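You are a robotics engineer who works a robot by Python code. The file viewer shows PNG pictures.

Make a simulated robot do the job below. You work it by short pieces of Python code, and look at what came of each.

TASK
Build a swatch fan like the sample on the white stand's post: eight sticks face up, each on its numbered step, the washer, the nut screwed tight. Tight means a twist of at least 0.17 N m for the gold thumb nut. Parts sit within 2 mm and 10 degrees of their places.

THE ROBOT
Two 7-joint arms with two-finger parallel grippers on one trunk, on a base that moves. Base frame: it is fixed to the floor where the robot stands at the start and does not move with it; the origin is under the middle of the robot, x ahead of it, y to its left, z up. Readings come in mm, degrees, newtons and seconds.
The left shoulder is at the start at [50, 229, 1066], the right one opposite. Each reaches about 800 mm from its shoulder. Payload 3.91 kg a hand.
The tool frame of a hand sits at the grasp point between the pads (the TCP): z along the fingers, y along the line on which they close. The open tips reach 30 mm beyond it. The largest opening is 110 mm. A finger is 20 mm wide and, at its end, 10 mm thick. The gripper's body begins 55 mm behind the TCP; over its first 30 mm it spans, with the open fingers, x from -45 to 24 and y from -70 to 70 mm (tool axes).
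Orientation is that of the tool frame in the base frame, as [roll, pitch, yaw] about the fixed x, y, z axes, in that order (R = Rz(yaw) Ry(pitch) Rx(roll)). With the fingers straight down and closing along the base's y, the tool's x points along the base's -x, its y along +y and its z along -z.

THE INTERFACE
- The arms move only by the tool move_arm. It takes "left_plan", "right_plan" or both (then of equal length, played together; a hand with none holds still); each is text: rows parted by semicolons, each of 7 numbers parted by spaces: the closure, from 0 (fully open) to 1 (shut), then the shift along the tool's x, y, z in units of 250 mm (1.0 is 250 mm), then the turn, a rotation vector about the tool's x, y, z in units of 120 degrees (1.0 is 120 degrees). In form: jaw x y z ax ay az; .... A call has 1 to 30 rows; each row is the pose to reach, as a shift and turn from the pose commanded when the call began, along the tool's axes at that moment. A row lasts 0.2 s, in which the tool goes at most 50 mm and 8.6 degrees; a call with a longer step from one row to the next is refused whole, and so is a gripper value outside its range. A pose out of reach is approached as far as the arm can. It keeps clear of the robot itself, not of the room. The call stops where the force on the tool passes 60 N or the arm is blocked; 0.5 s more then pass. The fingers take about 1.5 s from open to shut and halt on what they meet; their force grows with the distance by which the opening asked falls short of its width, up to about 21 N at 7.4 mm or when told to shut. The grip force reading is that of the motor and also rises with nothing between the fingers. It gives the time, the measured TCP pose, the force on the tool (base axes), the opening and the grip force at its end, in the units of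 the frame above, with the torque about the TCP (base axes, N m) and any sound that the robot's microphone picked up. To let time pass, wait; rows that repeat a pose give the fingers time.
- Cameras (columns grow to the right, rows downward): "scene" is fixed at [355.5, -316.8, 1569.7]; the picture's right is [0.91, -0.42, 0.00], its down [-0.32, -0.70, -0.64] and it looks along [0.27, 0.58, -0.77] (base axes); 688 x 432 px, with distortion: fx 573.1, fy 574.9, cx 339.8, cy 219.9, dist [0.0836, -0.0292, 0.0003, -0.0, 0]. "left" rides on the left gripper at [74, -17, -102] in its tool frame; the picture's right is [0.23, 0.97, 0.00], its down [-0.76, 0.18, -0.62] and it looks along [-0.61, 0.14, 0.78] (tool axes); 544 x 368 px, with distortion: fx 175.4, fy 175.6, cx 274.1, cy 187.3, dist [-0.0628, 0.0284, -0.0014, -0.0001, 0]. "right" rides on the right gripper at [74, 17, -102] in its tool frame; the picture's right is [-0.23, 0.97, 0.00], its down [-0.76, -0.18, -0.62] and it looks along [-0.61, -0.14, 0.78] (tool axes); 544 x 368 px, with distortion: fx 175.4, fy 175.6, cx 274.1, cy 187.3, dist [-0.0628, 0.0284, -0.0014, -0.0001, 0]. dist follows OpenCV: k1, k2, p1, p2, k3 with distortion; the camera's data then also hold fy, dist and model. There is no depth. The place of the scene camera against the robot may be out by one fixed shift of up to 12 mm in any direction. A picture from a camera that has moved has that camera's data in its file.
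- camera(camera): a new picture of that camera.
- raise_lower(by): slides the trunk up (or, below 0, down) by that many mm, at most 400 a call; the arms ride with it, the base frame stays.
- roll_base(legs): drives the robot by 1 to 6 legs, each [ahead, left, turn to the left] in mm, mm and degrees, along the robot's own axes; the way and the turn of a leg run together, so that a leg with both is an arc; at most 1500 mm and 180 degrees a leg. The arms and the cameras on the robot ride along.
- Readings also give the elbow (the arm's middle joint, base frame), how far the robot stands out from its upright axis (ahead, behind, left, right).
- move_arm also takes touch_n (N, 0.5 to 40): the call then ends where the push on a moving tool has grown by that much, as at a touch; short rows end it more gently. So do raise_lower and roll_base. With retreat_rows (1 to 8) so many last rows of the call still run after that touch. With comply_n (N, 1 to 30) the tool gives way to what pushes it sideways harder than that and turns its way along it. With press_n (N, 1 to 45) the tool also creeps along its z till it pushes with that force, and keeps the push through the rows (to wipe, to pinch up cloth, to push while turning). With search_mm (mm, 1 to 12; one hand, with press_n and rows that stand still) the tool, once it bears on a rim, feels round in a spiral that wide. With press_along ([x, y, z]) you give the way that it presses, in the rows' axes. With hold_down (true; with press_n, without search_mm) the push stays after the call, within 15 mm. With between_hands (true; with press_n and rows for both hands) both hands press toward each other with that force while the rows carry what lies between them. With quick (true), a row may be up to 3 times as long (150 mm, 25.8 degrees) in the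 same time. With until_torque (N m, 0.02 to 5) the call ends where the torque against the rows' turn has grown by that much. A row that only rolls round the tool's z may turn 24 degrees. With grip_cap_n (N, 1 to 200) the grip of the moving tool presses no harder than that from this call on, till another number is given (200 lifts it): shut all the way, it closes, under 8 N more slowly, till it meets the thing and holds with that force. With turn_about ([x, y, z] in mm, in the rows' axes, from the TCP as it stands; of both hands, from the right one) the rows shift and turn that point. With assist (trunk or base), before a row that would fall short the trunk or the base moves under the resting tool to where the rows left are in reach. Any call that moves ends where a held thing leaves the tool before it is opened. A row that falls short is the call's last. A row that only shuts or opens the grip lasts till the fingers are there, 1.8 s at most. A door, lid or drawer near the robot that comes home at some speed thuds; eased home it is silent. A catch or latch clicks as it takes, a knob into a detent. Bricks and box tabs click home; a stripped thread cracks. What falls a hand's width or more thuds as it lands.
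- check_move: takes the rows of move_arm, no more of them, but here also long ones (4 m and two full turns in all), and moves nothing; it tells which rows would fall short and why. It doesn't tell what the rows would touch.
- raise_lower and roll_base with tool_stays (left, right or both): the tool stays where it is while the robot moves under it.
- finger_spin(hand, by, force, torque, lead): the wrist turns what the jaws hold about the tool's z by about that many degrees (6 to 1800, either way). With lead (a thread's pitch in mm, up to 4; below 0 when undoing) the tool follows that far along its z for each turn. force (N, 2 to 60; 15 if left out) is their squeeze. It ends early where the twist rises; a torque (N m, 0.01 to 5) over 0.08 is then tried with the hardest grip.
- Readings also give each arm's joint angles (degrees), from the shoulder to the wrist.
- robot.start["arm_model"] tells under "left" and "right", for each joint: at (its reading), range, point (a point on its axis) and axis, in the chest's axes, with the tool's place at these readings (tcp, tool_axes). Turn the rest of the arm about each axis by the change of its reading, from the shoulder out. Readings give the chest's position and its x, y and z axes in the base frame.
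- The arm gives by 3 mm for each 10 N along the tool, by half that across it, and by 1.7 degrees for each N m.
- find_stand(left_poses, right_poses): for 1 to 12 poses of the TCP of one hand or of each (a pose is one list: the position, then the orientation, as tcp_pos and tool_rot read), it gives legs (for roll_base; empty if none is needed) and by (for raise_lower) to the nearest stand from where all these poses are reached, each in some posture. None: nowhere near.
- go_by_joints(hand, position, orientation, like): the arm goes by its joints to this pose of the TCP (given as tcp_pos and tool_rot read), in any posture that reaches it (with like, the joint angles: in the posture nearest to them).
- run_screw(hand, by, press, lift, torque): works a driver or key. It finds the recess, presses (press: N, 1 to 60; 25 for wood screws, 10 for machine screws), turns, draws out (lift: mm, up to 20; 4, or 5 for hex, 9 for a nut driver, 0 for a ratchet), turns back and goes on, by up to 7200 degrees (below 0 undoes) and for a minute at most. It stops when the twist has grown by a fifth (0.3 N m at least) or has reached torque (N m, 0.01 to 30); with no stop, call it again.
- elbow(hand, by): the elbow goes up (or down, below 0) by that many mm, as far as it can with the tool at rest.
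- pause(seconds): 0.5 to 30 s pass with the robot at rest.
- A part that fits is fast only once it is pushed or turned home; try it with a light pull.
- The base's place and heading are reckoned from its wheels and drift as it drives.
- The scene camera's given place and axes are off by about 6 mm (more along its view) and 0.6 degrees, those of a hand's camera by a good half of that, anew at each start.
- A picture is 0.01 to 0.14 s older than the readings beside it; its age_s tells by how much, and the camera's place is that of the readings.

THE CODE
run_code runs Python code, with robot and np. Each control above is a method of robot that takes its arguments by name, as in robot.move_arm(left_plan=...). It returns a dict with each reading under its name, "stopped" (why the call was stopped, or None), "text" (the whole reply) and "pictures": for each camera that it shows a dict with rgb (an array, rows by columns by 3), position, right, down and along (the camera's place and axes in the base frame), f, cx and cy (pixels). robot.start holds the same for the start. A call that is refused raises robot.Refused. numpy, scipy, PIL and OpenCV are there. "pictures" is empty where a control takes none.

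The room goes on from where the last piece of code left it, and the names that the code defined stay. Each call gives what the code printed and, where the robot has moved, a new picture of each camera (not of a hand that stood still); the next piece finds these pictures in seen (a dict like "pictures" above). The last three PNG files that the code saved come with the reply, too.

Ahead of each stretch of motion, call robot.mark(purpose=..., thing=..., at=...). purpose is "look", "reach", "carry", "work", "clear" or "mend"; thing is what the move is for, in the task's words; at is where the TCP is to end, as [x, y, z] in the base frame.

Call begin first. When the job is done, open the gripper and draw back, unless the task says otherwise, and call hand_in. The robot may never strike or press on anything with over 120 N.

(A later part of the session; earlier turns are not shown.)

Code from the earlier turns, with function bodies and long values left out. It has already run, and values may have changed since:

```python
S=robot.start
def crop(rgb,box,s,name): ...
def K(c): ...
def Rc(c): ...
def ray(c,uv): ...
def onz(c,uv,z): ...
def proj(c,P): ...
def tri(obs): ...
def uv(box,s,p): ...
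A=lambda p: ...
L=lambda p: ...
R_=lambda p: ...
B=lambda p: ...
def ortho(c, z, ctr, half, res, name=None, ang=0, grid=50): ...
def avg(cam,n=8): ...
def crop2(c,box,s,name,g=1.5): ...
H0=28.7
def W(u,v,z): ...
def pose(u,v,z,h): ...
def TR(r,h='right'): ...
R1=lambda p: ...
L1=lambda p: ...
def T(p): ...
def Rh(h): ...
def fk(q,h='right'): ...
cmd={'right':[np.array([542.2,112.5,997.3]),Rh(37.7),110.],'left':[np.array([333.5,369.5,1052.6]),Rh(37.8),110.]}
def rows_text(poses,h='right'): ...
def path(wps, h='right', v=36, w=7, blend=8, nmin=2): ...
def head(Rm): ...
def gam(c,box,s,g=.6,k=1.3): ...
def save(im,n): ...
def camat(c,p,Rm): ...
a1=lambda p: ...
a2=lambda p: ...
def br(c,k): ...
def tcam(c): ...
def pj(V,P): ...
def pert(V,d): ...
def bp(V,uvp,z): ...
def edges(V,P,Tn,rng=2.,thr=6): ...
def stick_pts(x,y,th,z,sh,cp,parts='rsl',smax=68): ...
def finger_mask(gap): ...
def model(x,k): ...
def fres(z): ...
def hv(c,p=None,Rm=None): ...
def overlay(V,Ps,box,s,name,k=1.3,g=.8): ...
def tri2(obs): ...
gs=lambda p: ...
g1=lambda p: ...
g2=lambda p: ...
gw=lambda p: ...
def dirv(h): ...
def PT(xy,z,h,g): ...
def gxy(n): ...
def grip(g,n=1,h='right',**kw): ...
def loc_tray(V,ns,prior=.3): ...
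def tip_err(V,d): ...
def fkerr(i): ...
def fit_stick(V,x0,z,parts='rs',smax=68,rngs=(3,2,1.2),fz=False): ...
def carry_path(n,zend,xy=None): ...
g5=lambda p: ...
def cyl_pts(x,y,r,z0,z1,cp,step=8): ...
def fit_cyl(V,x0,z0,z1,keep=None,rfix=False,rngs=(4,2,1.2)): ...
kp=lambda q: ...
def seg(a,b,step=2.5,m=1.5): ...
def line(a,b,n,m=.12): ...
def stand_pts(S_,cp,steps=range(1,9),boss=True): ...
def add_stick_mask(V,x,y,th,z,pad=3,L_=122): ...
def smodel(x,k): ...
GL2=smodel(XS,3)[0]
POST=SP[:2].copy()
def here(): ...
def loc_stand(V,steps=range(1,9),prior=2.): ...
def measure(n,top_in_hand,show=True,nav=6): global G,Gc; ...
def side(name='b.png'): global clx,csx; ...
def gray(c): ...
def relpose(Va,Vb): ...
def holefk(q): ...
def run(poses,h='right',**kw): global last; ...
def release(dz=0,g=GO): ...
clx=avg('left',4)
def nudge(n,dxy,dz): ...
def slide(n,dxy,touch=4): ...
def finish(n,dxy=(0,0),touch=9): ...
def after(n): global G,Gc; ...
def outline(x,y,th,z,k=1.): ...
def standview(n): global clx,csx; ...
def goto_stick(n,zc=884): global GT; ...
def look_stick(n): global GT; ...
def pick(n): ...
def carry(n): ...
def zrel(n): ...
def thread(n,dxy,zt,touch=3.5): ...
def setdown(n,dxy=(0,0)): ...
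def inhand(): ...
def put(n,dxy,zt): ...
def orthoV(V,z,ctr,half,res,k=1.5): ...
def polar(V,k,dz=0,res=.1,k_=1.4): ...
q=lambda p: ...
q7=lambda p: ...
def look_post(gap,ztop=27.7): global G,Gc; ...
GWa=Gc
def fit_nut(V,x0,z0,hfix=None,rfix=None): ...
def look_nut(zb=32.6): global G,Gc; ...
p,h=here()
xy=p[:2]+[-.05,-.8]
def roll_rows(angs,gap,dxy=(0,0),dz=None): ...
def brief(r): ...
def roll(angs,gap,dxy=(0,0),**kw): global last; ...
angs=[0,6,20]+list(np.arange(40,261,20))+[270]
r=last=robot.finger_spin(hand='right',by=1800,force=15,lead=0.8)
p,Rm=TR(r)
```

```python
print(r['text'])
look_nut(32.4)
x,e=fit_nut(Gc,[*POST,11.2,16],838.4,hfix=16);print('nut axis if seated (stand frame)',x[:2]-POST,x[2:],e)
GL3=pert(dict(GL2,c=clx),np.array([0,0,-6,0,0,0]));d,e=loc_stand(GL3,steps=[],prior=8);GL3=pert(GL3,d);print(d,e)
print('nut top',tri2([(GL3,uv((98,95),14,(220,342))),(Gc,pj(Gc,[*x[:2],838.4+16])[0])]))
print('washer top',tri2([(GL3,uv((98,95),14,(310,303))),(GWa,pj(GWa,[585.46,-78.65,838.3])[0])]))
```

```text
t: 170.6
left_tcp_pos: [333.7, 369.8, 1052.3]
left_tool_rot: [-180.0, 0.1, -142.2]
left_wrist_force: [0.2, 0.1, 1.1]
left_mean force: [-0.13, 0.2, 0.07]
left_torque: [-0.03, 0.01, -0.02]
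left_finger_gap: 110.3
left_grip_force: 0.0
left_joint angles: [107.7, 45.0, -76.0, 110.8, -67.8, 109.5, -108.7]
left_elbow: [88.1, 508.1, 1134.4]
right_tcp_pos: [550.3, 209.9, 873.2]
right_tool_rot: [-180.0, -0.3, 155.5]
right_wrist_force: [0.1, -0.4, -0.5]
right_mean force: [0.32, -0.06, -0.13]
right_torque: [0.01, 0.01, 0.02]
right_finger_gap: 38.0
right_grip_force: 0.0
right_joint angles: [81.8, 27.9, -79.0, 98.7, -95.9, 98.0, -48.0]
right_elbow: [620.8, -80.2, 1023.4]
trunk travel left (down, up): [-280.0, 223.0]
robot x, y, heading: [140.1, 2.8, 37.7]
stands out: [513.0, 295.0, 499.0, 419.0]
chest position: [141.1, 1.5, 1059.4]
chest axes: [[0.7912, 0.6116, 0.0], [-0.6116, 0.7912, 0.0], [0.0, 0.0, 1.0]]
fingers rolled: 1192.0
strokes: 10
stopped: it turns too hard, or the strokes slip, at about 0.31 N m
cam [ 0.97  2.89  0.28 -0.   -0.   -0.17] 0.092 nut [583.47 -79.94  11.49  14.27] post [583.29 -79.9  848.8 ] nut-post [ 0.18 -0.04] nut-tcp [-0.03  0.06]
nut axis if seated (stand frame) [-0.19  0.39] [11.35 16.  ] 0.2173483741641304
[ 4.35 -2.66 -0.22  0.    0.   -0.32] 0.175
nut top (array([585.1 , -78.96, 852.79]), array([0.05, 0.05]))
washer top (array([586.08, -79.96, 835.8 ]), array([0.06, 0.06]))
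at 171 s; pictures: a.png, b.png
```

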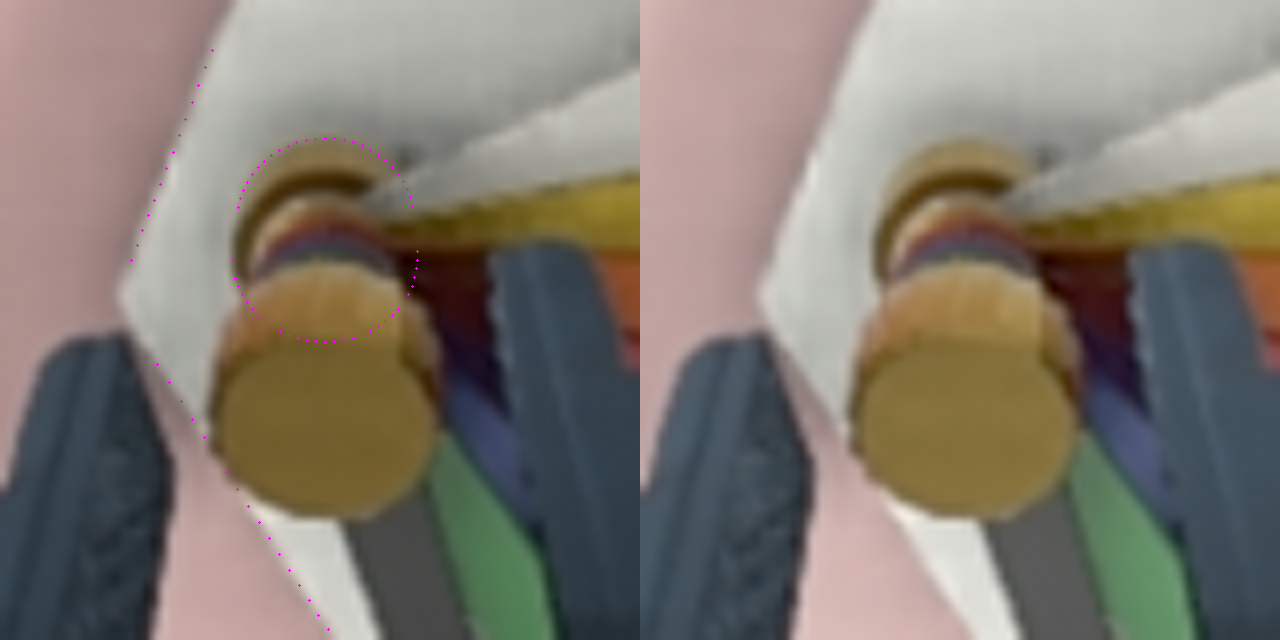

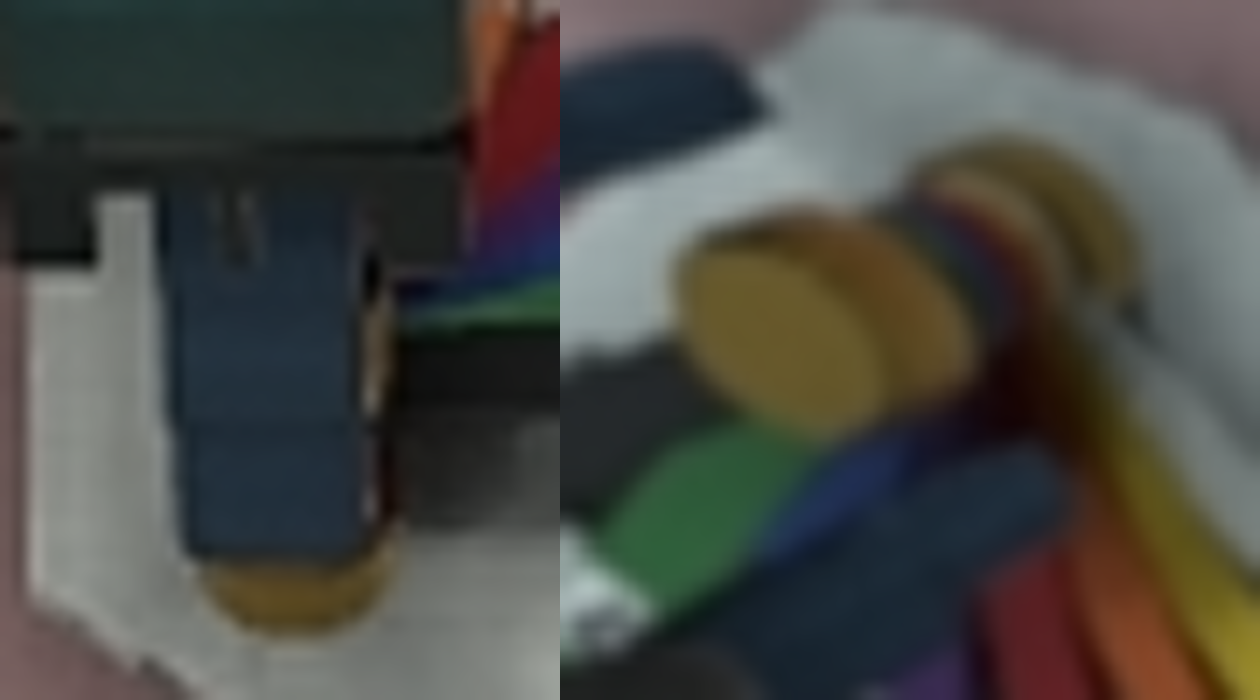

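```python
p,h=here();end=(520,-250)
robot.mark(purpose='clear',thing='gold thumb nut',at=W(*end,965).tolist())
ps=path([PT(p[:2],p[2]+32,h,42),PT(end,965,-15,110)],v=34,blend=8)
print(robot.check_move(right_plan=rows_text(ps))['text']);run(ps)
standview(8);side();c=avg('right',6);save(gam(c,(300,40,544,230),5,.9,1.2),'a.png')
```

```text
every row is in reach
t 172.9 T [ 521.54 -250.99  965.2 ] err [ 1.54 -0.99  0.2 ] roterr [-0.3  0.2  0.1] h -15.1 F [-0.89  0.03 -0.3 ] M [ 0.04 -0.03 -0.04] gap 107.5 0.1 q [90.2, 61.3, -70.5, 122.8, -78.7, 106.1, -92.7] trunk -280.0
at 173 s; pictures: scene, right, c.png, b.png, a.png
```

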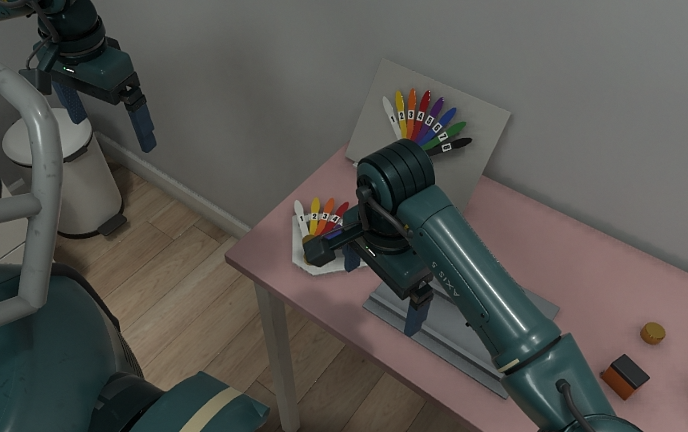

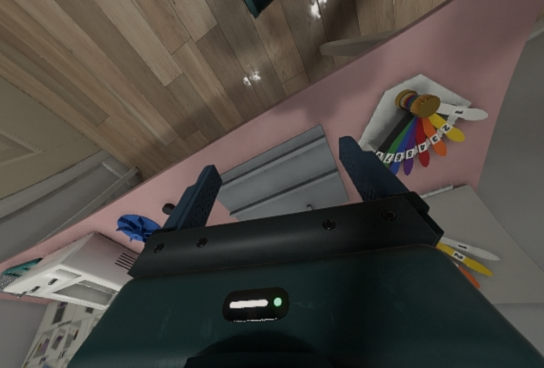

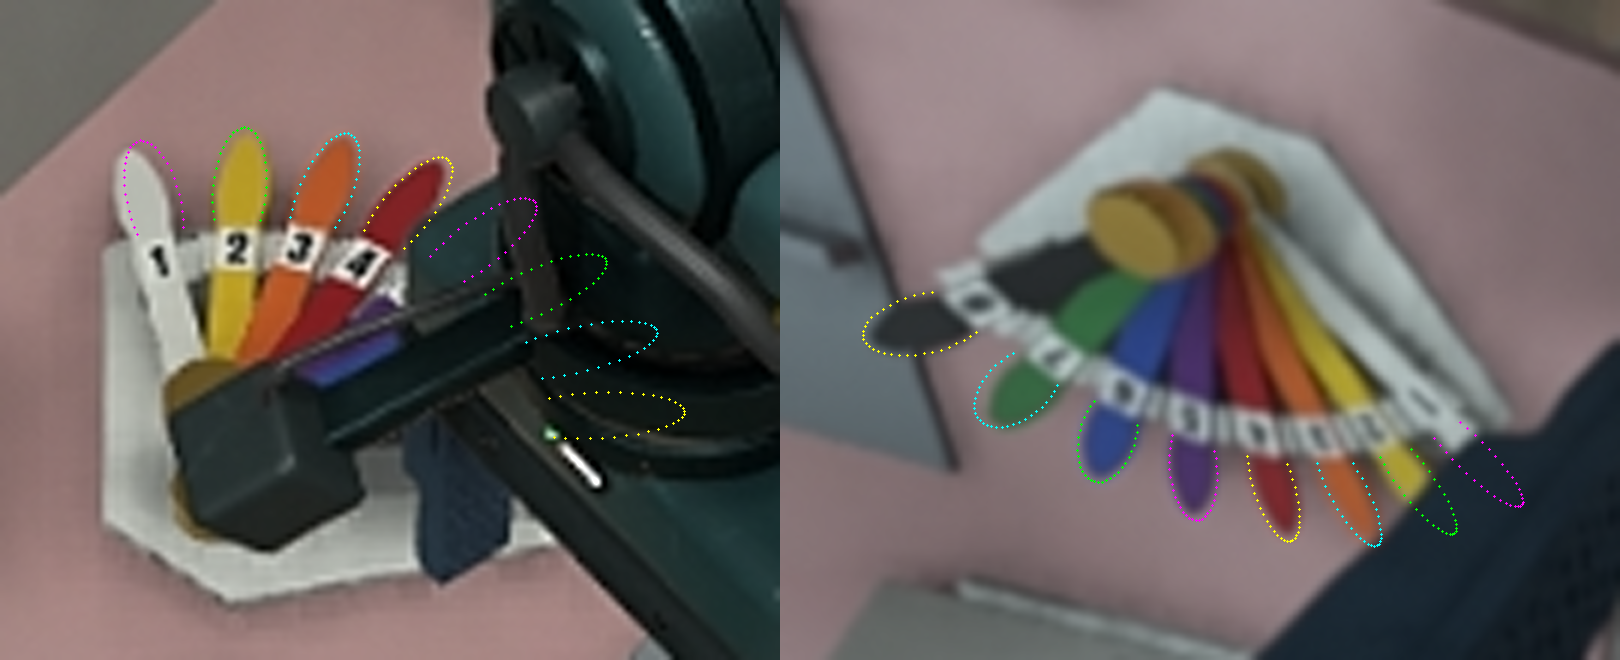

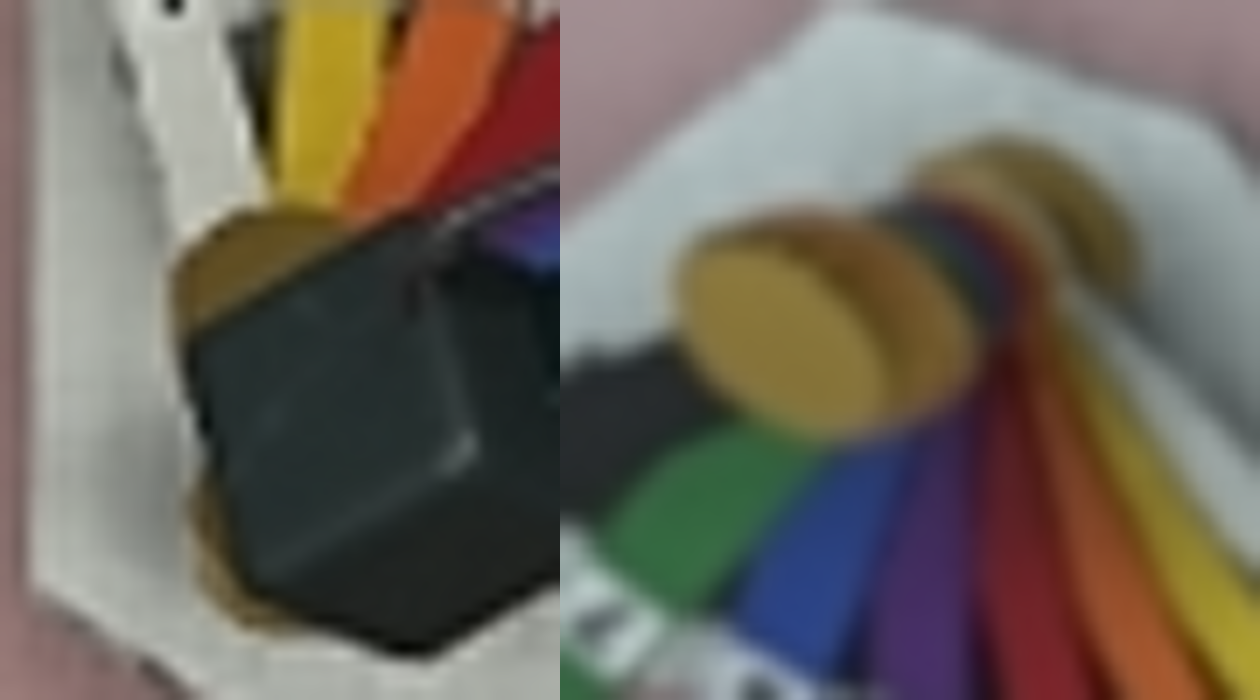

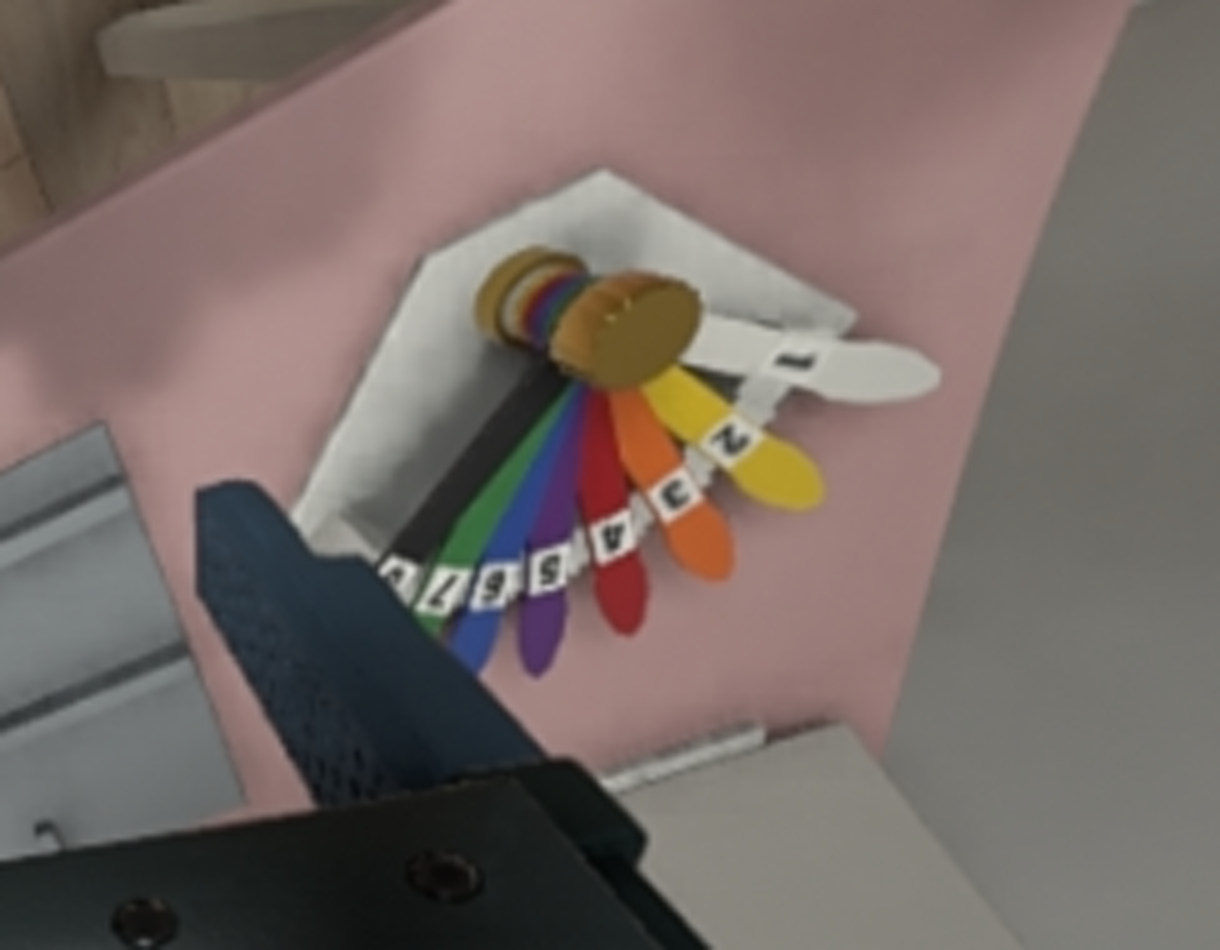

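Request:
hand_in()

```text
Handed in.
```

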